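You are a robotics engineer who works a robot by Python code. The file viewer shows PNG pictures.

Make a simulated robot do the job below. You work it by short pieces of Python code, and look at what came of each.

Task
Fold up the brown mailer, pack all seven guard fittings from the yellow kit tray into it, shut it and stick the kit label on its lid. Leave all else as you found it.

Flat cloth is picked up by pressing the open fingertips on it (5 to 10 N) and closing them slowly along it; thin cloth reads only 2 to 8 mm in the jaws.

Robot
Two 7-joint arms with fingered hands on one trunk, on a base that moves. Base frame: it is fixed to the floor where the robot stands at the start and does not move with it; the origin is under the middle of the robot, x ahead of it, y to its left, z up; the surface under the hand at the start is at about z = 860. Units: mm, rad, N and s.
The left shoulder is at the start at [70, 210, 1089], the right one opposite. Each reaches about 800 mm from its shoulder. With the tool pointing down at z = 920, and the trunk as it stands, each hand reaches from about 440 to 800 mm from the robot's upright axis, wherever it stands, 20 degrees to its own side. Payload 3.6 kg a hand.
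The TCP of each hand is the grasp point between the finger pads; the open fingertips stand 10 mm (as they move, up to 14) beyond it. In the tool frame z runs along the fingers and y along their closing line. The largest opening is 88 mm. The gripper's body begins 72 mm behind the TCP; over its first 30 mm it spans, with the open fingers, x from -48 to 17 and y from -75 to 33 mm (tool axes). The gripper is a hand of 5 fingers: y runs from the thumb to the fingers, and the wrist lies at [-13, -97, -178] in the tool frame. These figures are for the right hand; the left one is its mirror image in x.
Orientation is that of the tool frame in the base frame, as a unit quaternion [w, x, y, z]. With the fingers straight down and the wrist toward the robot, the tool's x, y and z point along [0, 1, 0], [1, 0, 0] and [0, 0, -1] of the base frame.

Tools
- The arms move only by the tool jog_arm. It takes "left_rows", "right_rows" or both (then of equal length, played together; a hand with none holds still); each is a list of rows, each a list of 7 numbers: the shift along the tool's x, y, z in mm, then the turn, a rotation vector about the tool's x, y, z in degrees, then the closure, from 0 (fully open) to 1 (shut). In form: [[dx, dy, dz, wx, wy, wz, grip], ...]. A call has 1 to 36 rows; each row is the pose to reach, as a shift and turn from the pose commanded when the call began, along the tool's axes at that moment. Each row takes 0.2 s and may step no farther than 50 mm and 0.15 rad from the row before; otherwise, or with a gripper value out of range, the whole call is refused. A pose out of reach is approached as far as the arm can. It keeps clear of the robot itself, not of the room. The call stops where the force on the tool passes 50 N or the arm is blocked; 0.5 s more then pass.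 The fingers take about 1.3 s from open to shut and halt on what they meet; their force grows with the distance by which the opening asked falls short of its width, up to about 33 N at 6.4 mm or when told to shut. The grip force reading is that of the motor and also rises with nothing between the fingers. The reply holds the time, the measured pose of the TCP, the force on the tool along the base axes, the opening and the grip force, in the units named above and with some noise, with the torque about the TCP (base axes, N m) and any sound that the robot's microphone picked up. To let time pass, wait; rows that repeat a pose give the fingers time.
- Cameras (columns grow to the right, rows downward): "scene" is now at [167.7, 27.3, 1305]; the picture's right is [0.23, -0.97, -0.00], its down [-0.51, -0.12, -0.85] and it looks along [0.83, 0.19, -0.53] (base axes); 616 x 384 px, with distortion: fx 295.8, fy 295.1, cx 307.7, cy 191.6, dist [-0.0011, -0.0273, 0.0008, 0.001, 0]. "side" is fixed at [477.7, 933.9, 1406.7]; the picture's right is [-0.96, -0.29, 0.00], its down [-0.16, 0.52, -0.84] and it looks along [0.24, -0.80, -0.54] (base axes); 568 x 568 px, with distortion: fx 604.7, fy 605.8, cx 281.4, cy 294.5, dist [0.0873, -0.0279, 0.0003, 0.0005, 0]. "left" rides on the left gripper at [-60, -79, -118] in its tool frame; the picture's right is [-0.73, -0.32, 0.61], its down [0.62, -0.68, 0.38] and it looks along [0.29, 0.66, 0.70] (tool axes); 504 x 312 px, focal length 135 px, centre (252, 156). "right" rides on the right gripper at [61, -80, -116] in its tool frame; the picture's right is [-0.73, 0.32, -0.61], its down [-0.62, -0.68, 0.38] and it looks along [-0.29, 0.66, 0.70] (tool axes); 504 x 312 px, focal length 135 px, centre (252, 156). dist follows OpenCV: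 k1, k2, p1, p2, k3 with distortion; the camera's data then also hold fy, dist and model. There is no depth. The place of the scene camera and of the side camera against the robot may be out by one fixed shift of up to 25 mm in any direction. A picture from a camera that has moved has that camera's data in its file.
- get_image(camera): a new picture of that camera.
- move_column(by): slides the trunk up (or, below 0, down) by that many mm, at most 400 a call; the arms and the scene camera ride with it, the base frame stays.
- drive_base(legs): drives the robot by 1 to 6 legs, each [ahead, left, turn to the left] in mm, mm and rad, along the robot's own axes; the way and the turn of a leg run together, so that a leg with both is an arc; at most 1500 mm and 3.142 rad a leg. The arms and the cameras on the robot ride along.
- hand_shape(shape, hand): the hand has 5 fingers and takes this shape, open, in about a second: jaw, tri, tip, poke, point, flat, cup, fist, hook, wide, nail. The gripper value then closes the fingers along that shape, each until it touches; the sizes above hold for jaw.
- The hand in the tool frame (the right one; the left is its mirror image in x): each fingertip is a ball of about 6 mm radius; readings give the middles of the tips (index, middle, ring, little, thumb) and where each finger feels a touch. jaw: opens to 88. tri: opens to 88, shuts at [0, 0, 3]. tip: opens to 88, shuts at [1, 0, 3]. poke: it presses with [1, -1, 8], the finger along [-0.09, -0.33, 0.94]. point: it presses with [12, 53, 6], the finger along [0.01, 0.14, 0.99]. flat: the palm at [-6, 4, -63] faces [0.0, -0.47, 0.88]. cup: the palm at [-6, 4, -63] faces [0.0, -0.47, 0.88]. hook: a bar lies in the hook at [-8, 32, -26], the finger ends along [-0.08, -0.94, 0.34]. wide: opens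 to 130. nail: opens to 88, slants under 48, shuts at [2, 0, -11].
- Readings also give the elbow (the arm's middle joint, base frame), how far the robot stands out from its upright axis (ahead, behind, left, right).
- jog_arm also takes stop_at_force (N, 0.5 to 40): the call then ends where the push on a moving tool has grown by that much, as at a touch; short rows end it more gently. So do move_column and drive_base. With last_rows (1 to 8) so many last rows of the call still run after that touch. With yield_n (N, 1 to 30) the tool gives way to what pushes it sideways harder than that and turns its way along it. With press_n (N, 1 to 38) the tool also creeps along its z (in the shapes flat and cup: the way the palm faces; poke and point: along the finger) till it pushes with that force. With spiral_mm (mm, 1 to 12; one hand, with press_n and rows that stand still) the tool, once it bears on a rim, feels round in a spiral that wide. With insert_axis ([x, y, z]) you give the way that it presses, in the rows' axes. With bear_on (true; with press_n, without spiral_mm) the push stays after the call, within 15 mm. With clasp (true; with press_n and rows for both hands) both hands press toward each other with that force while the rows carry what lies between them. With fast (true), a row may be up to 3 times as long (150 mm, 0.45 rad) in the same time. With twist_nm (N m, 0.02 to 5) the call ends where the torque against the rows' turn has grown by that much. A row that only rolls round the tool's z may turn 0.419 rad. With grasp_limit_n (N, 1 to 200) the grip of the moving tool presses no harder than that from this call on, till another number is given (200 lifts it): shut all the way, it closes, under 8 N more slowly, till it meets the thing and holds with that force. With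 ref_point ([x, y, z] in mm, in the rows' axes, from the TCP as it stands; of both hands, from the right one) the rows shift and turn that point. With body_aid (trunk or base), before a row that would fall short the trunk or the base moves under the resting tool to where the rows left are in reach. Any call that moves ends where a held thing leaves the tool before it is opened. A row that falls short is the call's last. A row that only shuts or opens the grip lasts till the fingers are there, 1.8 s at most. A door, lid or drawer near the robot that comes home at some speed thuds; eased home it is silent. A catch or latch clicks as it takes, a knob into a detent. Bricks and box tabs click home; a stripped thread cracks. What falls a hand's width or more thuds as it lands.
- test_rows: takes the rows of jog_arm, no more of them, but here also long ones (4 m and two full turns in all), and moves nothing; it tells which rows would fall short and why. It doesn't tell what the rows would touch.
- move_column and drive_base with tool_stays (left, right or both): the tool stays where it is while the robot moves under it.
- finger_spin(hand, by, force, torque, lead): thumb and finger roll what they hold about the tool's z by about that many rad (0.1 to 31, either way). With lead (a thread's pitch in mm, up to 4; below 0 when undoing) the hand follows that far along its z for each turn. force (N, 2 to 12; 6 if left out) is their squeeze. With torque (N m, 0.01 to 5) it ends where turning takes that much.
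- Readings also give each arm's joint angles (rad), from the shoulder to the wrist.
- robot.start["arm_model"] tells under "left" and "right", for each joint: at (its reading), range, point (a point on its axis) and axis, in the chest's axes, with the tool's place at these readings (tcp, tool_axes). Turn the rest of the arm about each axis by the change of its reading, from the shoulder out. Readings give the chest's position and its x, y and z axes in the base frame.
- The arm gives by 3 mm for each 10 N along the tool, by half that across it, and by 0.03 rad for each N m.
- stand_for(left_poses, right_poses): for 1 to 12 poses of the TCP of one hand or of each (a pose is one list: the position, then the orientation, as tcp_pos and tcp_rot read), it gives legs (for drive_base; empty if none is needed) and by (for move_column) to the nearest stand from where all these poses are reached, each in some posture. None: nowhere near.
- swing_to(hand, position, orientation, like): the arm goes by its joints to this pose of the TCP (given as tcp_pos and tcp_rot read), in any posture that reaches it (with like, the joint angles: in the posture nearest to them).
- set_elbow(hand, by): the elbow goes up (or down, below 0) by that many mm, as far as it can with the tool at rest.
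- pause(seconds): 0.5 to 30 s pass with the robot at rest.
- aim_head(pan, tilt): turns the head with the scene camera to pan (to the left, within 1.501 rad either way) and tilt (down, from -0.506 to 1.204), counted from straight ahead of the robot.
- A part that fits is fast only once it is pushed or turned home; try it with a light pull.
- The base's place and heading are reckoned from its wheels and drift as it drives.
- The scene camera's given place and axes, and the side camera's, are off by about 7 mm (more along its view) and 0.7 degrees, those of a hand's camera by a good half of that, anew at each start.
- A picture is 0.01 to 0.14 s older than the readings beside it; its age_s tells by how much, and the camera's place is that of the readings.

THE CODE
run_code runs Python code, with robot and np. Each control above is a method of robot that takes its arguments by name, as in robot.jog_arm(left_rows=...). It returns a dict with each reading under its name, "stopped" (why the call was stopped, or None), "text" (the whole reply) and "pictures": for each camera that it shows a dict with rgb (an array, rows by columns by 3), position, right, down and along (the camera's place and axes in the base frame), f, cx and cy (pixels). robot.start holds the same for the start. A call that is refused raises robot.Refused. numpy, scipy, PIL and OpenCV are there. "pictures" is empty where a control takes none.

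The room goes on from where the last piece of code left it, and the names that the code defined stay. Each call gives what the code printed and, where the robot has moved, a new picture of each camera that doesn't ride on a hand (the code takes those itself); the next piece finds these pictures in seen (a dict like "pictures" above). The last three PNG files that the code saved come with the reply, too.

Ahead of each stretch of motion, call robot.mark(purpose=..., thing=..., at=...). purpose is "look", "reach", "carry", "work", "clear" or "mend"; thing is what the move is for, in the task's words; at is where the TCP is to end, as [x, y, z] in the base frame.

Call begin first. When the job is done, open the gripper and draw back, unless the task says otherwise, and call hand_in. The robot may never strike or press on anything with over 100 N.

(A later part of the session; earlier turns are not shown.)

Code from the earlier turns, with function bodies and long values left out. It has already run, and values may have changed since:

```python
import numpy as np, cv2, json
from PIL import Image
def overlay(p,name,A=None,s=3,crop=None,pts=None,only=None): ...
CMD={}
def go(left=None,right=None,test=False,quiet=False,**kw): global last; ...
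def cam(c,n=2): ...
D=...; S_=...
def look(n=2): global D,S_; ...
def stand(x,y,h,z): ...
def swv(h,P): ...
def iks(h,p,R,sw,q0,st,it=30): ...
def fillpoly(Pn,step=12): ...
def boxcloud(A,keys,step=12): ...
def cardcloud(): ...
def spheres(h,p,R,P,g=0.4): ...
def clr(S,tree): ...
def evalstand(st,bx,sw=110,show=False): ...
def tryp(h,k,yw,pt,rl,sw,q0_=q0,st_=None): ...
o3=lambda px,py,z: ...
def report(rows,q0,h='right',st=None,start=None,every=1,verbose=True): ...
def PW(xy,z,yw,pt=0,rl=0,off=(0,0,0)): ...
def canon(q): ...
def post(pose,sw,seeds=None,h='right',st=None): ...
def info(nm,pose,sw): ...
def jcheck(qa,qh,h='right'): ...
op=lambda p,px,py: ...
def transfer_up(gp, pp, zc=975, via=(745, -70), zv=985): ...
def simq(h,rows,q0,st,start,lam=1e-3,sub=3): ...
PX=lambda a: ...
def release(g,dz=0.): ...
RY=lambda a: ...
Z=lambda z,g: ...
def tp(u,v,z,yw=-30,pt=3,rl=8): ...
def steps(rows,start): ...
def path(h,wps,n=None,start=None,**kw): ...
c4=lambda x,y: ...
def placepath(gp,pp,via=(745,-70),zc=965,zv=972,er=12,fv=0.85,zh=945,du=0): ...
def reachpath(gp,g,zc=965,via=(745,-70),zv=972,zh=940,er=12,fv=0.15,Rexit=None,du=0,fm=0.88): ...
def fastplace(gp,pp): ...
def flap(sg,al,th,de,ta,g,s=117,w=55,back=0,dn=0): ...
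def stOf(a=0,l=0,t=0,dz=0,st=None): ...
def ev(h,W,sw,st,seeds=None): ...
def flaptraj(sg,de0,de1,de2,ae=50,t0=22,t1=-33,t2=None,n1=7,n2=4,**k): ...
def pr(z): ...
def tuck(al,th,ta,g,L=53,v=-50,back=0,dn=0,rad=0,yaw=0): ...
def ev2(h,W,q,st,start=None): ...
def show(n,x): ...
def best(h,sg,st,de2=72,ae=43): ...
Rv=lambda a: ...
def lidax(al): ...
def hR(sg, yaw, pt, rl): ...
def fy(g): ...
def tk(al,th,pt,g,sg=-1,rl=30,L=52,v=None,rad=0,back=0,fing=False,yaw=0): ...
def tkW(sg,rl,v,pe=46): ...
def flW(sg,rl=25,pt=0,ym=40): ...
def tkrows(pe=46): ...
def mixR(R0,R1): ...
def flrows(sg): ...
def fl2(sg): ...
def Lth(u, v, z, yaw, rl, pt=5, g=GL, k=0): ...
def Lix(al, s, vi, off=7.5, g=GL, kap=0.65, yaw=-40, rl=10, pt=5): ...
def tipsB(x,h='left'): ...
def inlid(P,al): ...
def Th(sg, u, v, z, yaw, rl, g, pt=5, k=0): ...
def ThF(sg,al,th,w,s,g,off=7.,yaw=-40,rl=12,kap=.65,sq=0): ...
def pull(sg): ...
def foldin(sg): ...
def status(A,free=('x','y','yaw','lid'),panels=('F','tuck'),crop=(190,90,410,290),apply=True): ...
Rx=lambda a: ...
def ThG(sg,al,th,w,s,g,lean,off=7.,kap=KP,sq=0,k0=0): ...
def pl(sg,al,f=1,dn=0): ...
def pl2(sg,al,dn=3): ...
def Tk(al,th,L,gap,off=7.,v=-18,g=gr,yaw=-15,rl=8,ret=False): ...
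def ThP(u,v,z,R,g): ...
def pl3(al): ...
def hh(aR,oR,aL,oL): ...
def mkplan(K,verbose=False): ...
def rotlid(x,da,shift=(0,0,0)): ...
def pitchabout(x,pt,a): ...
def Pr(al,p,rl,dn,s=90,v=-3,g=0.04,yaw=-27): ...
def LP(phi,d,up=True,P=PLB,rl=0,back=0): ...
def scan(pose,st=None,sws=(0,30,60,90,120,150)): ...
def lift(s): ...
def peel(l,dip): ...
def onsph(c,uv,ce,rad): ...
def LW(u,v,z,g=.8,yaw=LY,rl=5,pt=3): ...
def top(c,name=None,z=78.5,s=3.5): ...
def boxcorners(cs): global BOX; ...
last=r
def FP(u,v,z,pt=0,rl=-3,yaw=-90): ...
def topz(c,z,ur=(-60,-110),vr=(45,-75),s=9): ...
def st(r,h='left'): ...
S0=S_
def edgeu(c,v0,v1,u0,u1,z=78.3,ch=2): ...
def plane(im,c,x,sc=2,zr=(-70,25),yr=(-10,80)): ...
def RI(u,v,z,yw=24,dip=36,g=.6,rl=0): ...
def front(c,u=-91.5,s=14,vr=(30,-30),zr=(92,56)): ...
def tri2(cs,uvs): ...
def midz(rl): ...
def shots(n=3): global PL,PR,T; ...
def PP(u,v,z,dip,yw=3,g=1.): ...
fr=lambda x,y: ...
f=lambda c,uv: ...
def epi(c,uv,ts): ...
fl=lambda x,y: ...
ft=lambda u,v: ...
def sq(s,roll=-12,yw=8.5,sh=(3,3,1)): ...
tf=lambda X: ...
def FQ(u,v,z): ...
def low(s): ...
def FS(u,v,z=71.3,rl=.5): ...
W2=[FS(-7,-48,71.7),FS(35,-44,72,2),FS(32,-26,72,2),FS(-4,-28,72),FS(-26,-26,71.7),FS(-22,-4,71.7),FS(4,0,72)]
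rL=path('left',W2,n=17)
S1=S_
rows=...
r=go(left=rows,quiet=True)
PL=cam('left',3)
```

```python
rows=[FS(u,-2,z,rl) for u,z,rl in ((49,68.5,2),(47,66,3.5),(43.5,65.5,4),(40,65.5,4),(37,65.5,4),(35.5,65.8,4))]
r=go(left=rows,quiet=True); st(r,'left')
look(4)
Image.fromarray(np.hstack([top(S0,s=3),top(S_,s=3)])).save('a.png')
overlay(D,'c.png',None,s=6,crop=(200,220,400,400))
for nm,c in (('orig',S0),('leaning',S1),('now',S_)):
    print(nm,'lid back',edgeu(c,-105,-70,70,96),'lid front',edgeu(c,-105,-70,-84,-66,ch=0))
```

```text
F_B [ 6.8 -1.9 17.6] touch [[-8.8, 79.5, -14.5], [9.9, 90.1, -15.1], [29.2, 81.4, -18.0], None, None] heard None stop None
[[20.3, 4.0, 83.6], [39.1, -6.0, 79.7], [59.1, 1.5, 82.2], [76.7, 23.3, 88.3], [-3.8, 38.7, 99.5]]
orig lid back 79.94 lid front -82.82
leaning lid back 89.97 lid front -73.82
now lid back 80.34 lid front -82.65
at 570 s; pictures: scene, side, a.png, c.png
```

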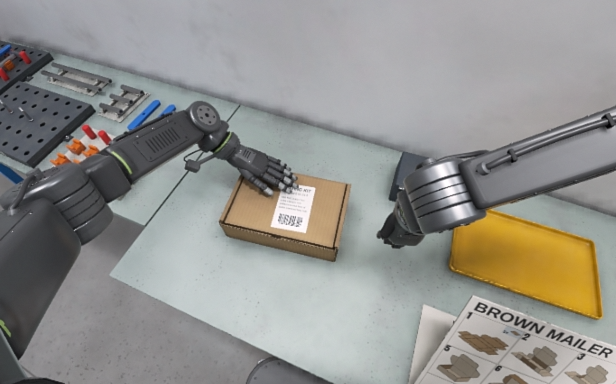

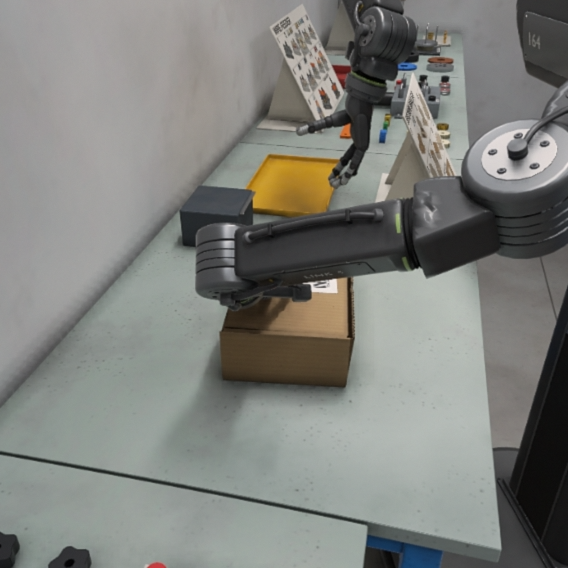

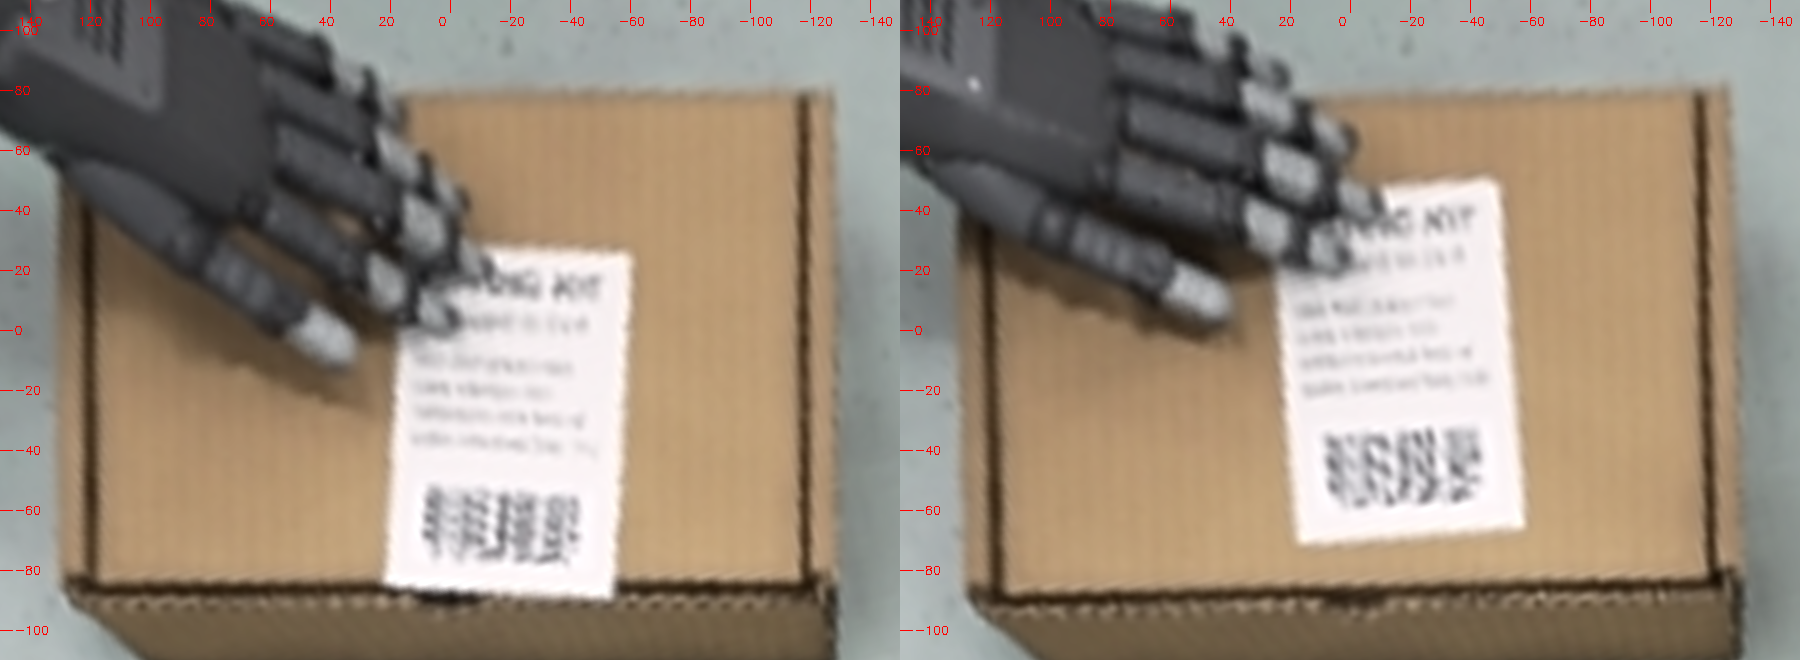

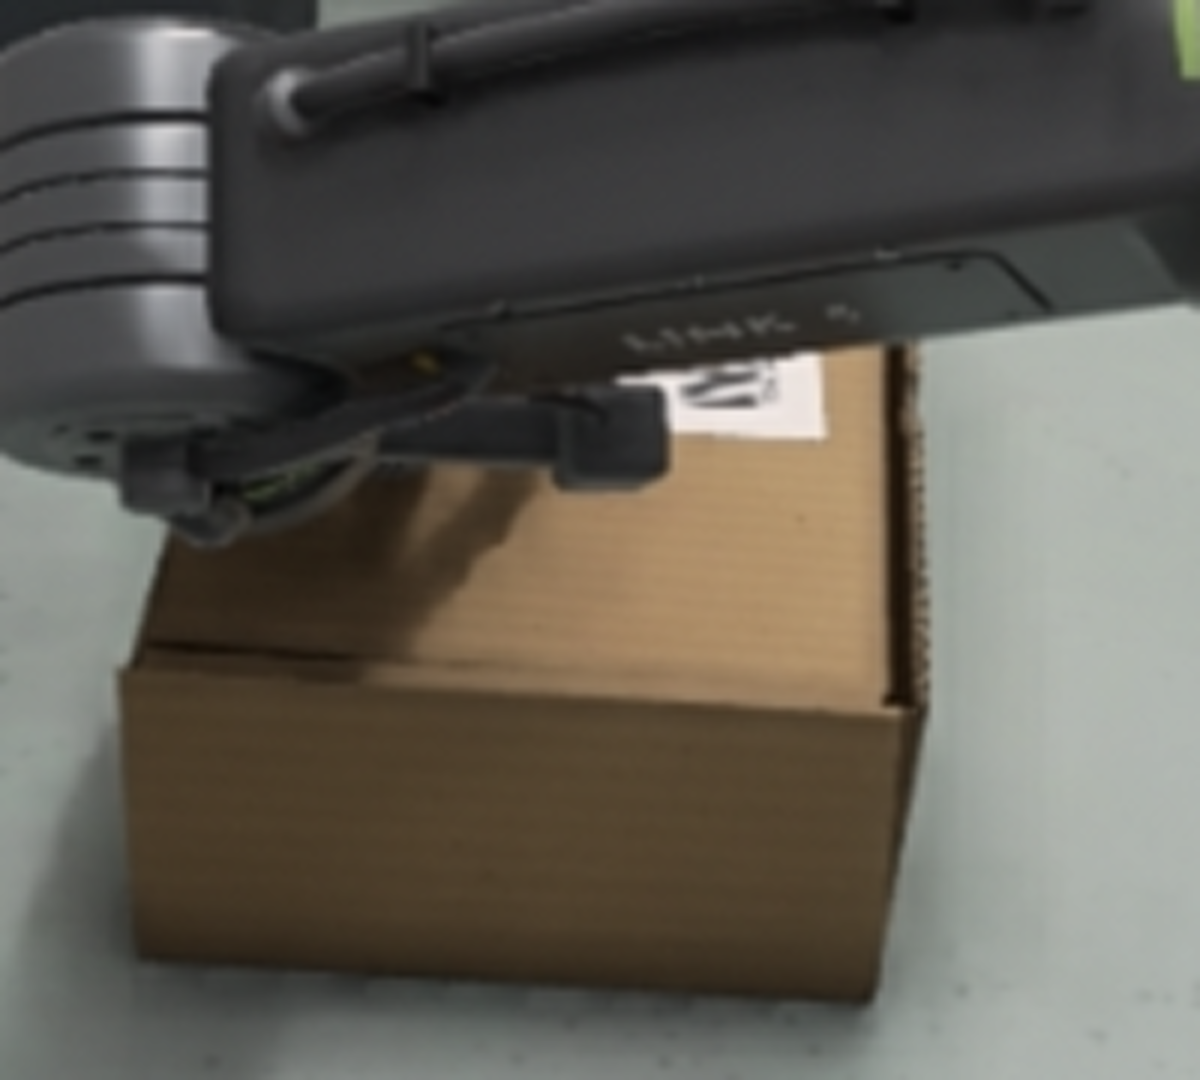

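```python
first=[FS(37,-2,72,4),FS(37.5,-1,84,3)]
rows=first+path('left',[FS(30,30,125),FP(-20,190,200,pt=-5,rl=0)],start=first[-1],v=36)
report(rows,last['left_joint angles'],h='left',verbose=False); print(steps(rows,CMD['left']),len(rows))
robot.mark(purpose="clear", thing="brown mailer", at=[float(v) for v in rows[-1][0]])
r=go(left=rows,quiet=True); st(r,'left'); st(r,'right')
look(5); PL=cam('left',3); PR=cam('right',3); S2=S_
top(S_,'a.png')
overlay(PL,'b.png',None,s=7,crop=(170,50,330,190))
overlay(D,'c.png',None,s=6,crop=(200,220,400,400))
print('lid back',edgeu(S_,-105,-70,70,96),'lid front',edgeu(S_,-105,-70,-84,-66,ch=0))
```

```text
=> emax 0.0 card 385 lid -10 wall -5 disp 234 dqmax 0.11 margin 0.03 d 522-569 sw_end 96 [ 1.41  0.95 -1.63  1.2   2.12 -1.38 -1.68]
(np.float64(35.32925500396323), 0.03077615101013761) 11
F_B [-0.9 -0.5  0.2] touch None heard None stop None
[[-41.9, 196.0, 206.0], [-23.6, 186.4, 203.8], [-4.5, 193.3, 207.0], [14.6, 211.8, 219.0], [-66.2, 226.2, 229.4]]
F_B [-0.   0.3  0.4] touch None heard None stop None
[[-48.0, -232.8, 143.4], [-50.5, -218.9, 142.6], [-55.7, -205.7, 144.4], [-69.3, -194.9, 154.9], [5.9, -217.8, 226.0]]
lid back 80.27 lid front -82.64
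at 573 s; pictures: scene, side, a.png, b.png, c.png
```

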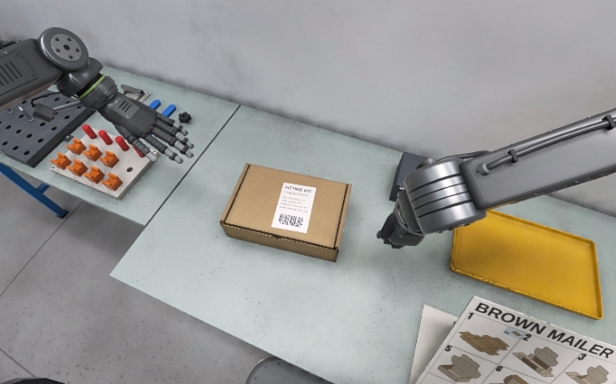

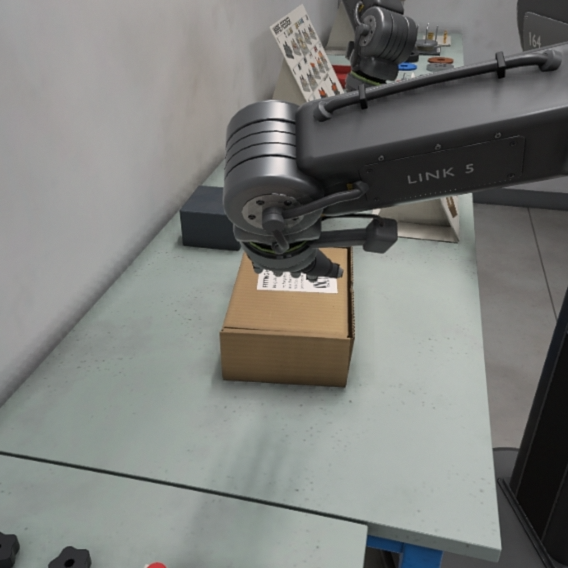

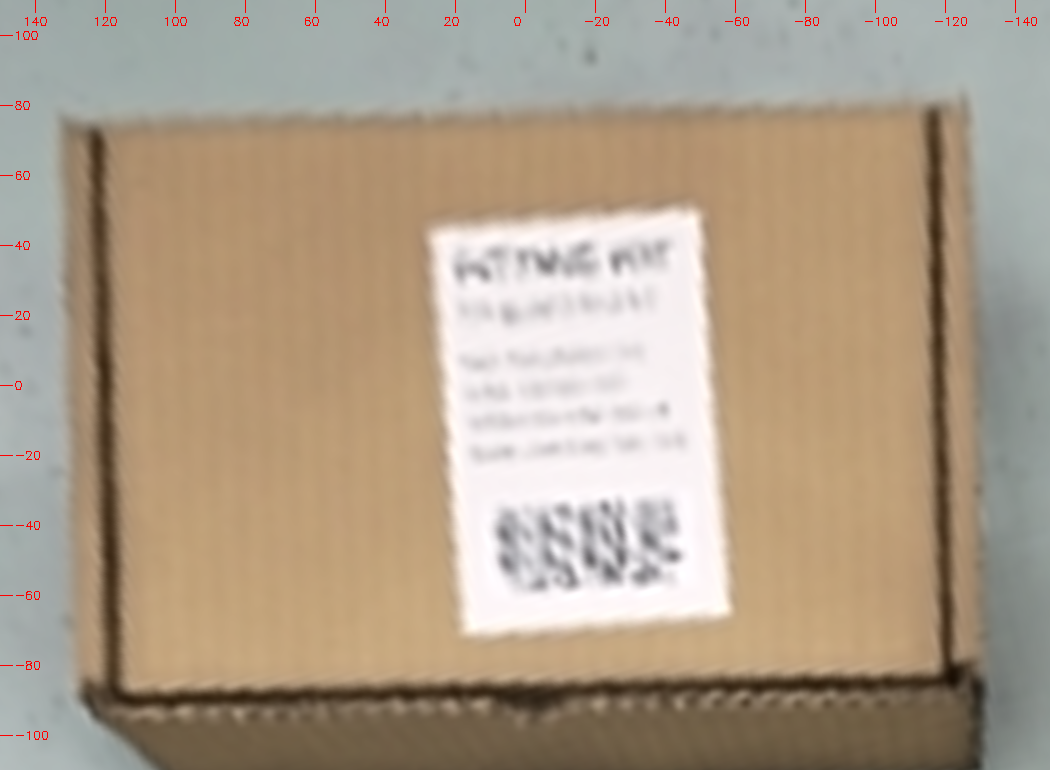

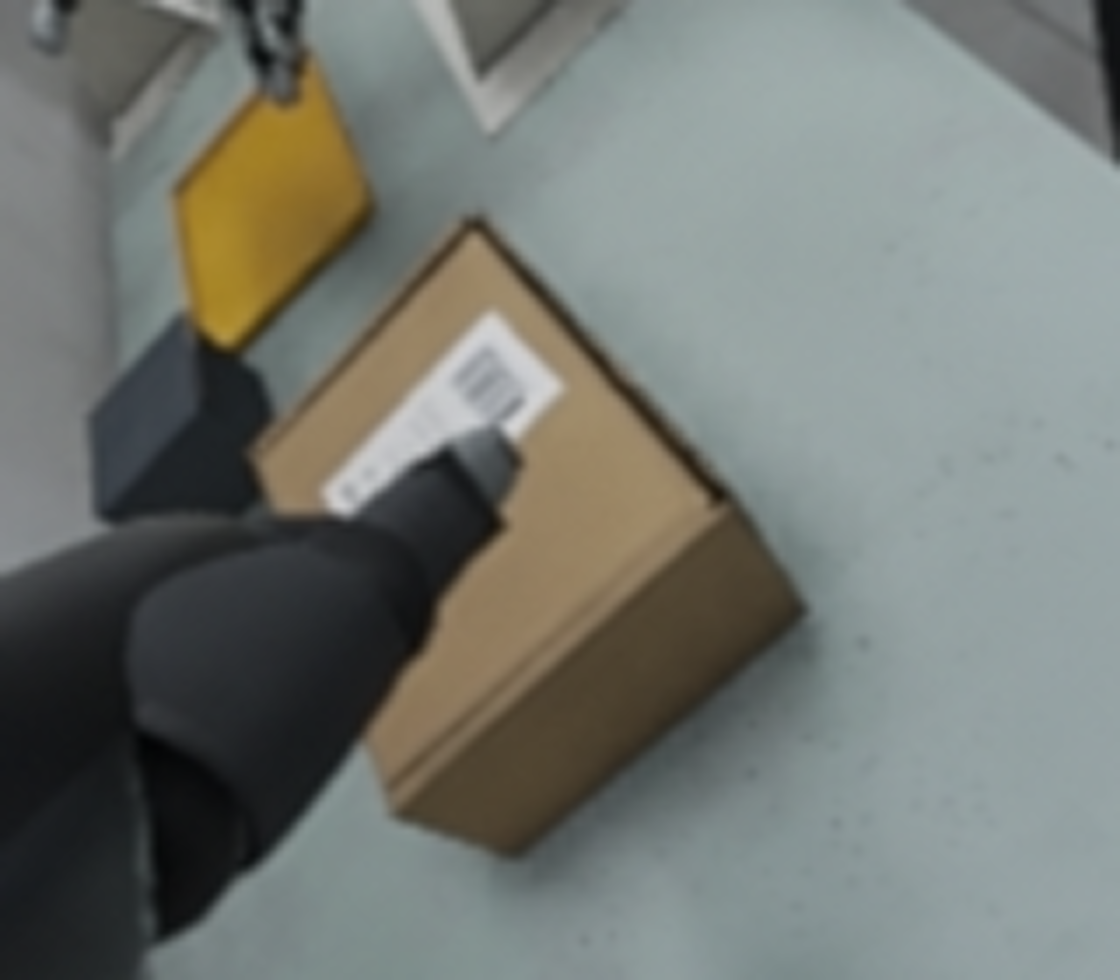

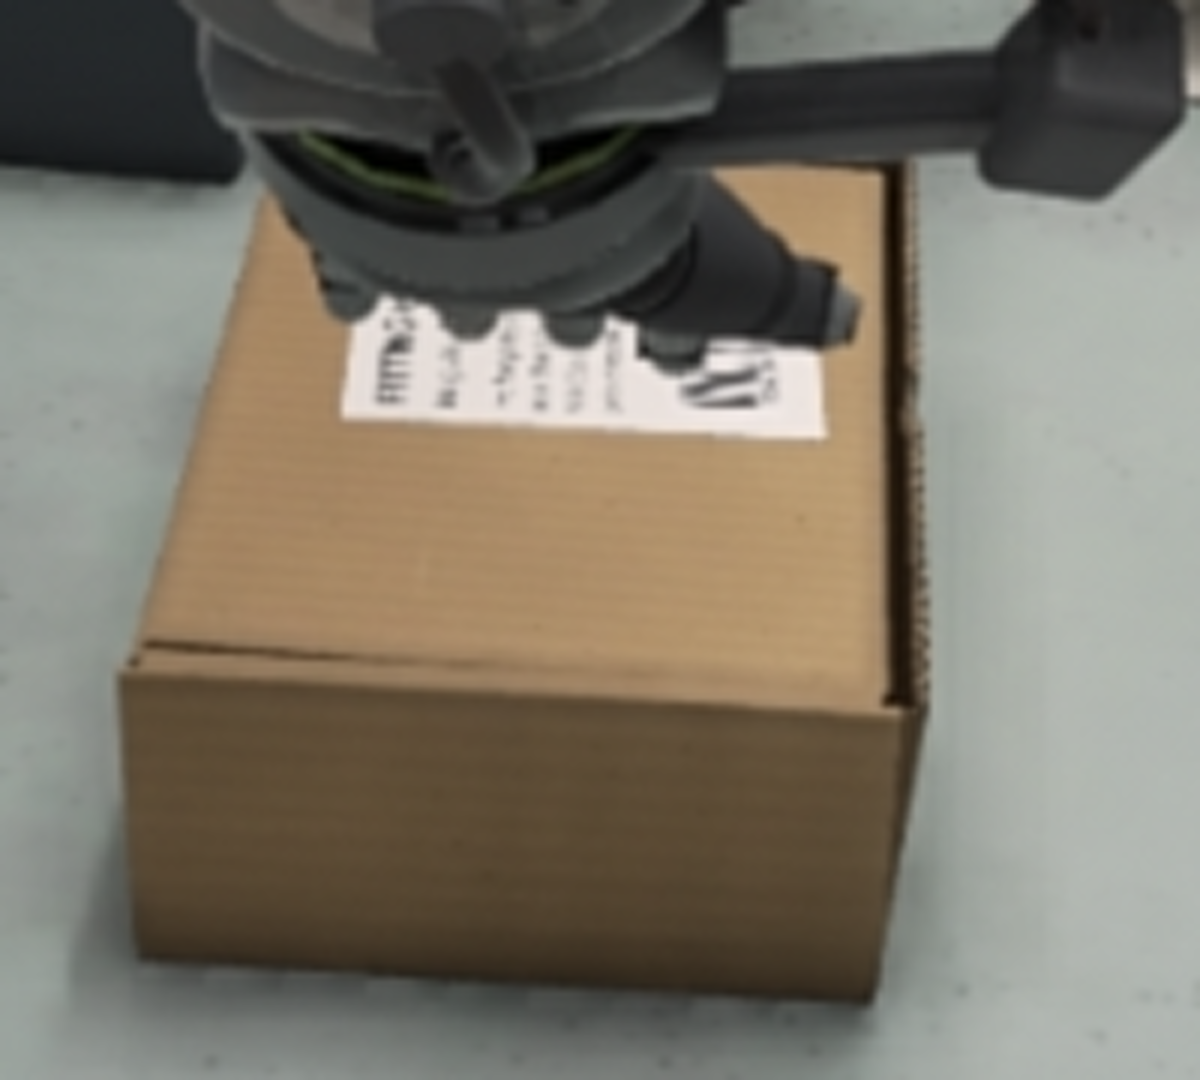

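```python
r=robot.pause(seconds=4); print(r.get('heard'), r['left_width'], r['right_width'])
look(4)
print('lid back',edgeu(S_,-105,-70,70,96),'lid front',edgeu(S_,-105,-70,-84,-66,ch=0))
P0s=robot.start['pictures']; print(P0s.keys())
a=P0s['side']['rgb']; b=D['rgb']; c=np.array(Image.open('side.png').convert('RGB').resize((568,568)))
Image.fromarray(cv2.resize(np.hstack([a,c,b]).astype(np.uint8),None,fx=1.15,fy=1.15,interpolation=cv2.INTER_CUBIC)).save('a.png')
PR=cam('right',3); PL=cam('left',3)
Image.fromarray(np.vstack([cv2.resize(np.ascontiguousarray(P0s['scene']['rgb']).astype(np.uint8),None,fx=1.6,fy=1.6),cv2.resize(S_['rgb'].astype(np.uint8),None,fx=1.6,fy=1.6)])).save('b.png')
Image.fromarray(cv2.resize(np.vstack([PR['rgb'],PL['rgb']]).astype(np.uint8),None,fx=2,fy=2,interpolation=cv2.INTER_CUBIC)).save('c.png')
```

```text
None 0.0 82.9
lid back 80.32 lid front -82.62
dict_keys(['scene', 'right', 'left', 'side'])
at 577 s; pictures: scene, side, a.png, b.png, c.png
```

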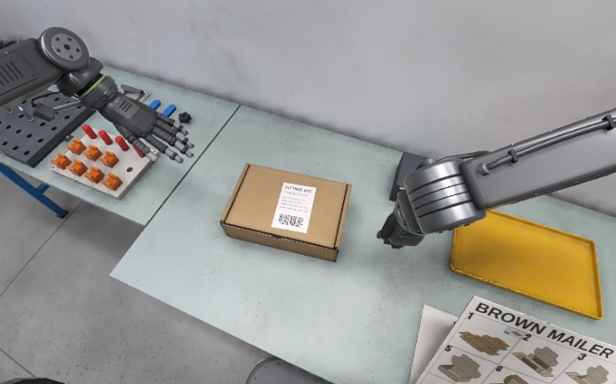

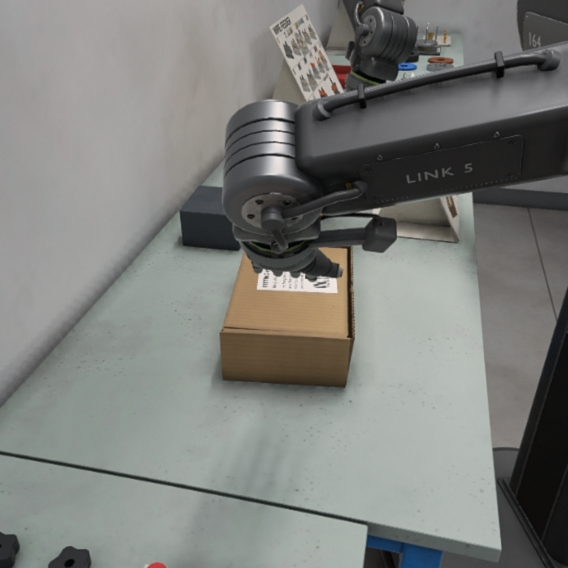

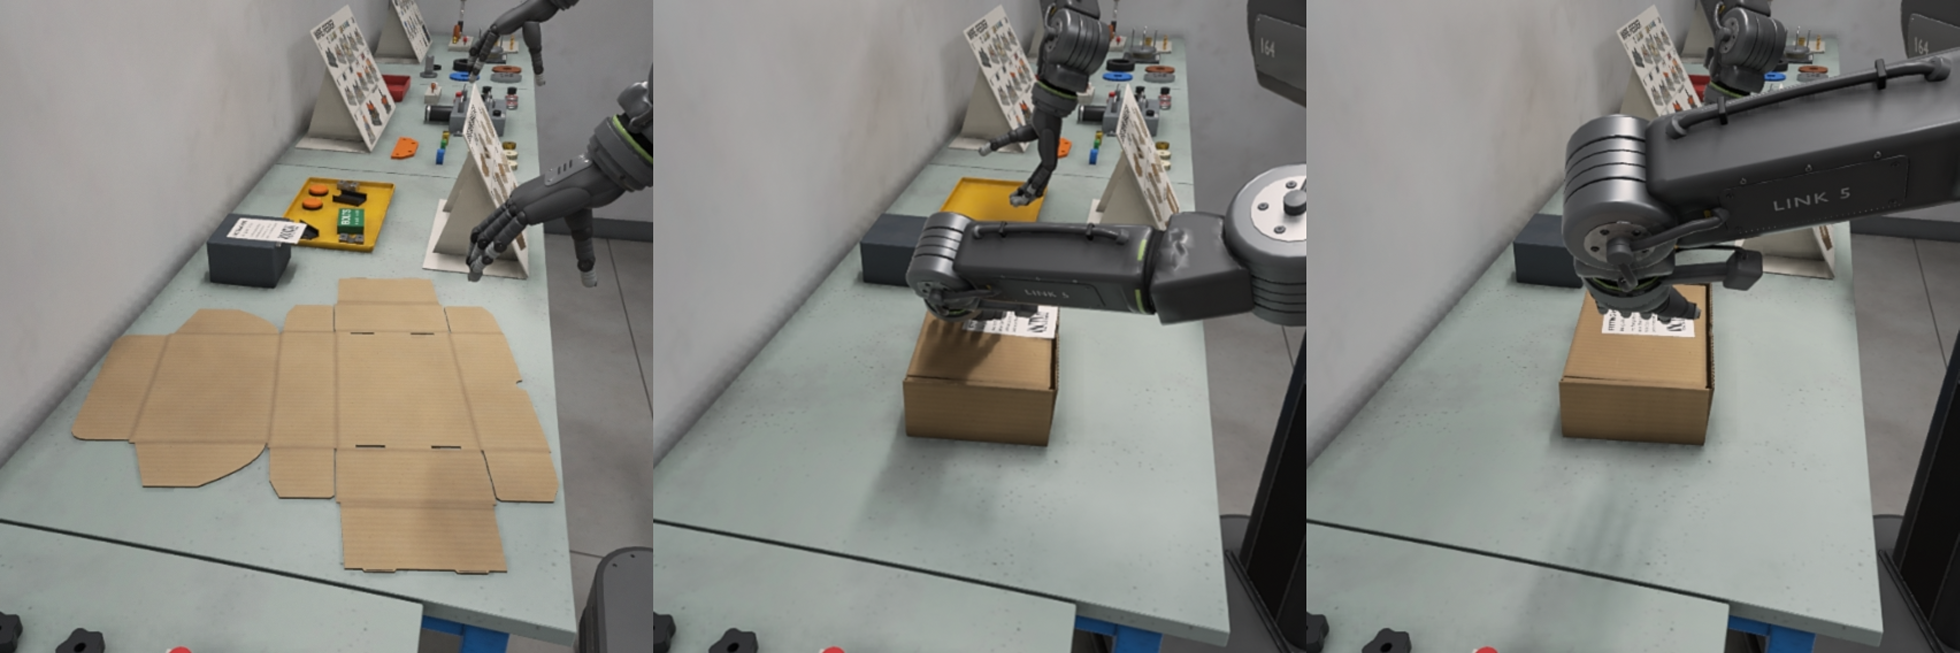

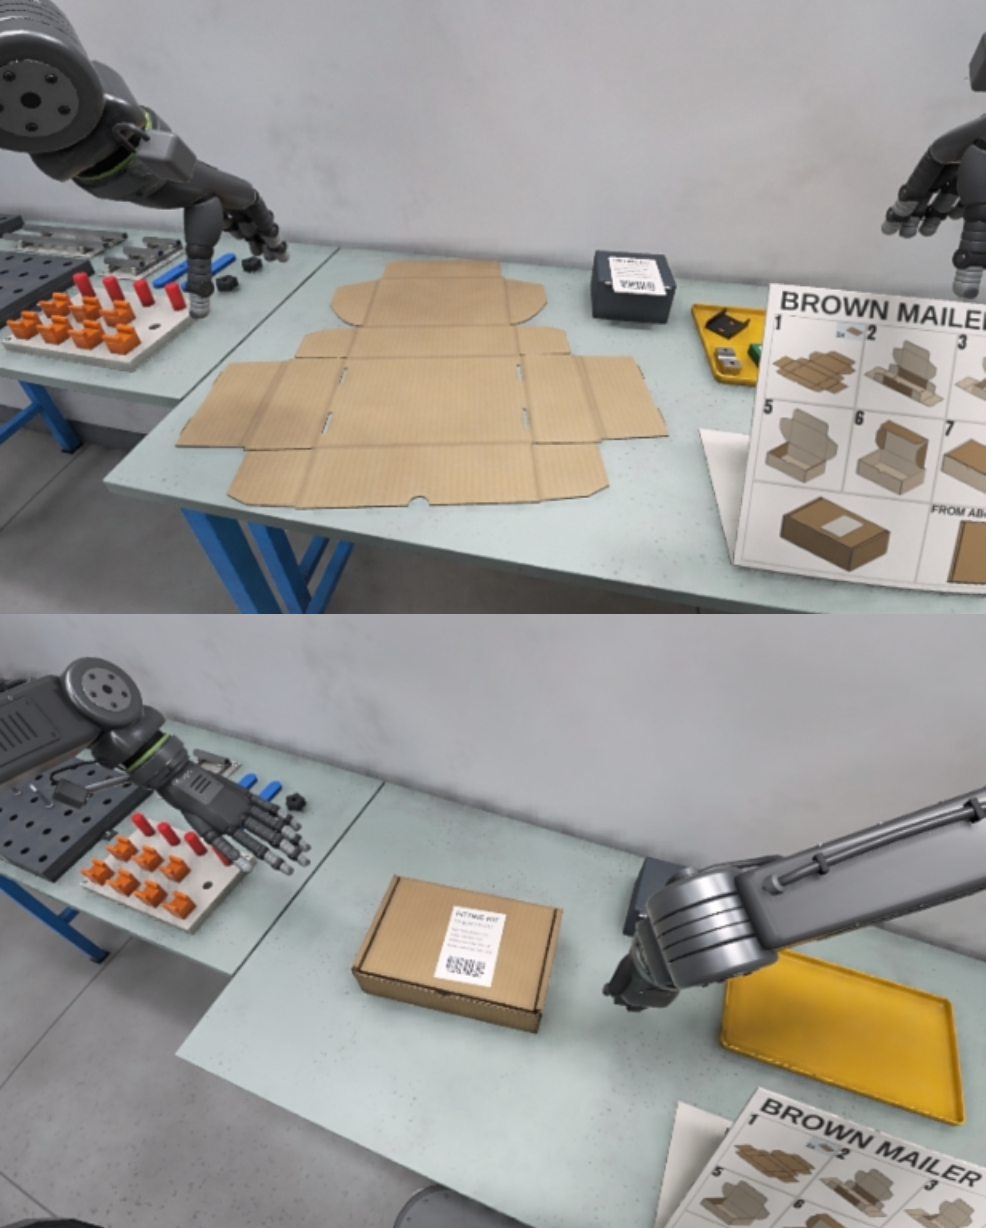

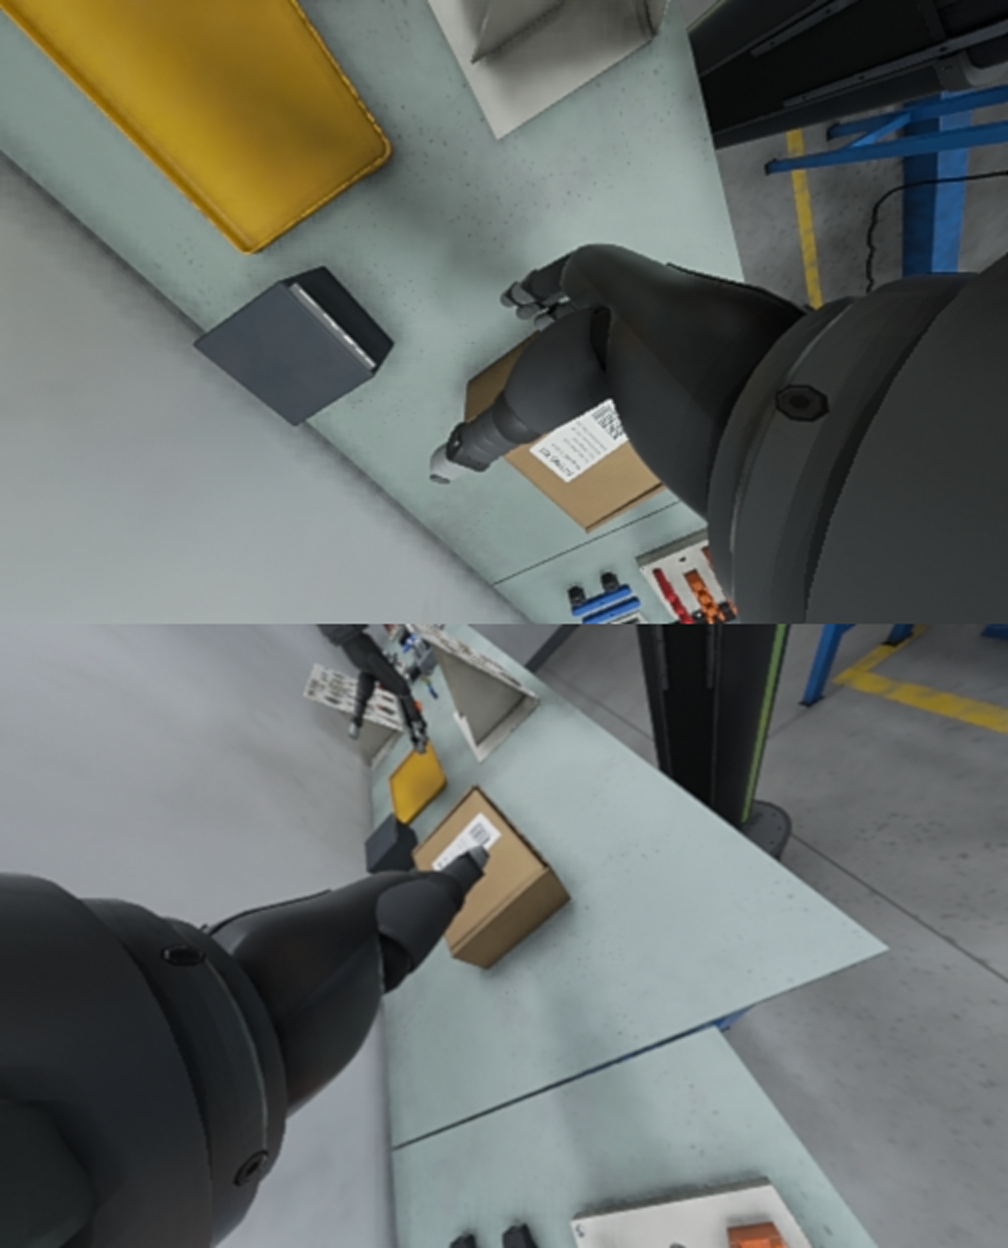

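Request:
hand_in()

```text
Handed in.
```

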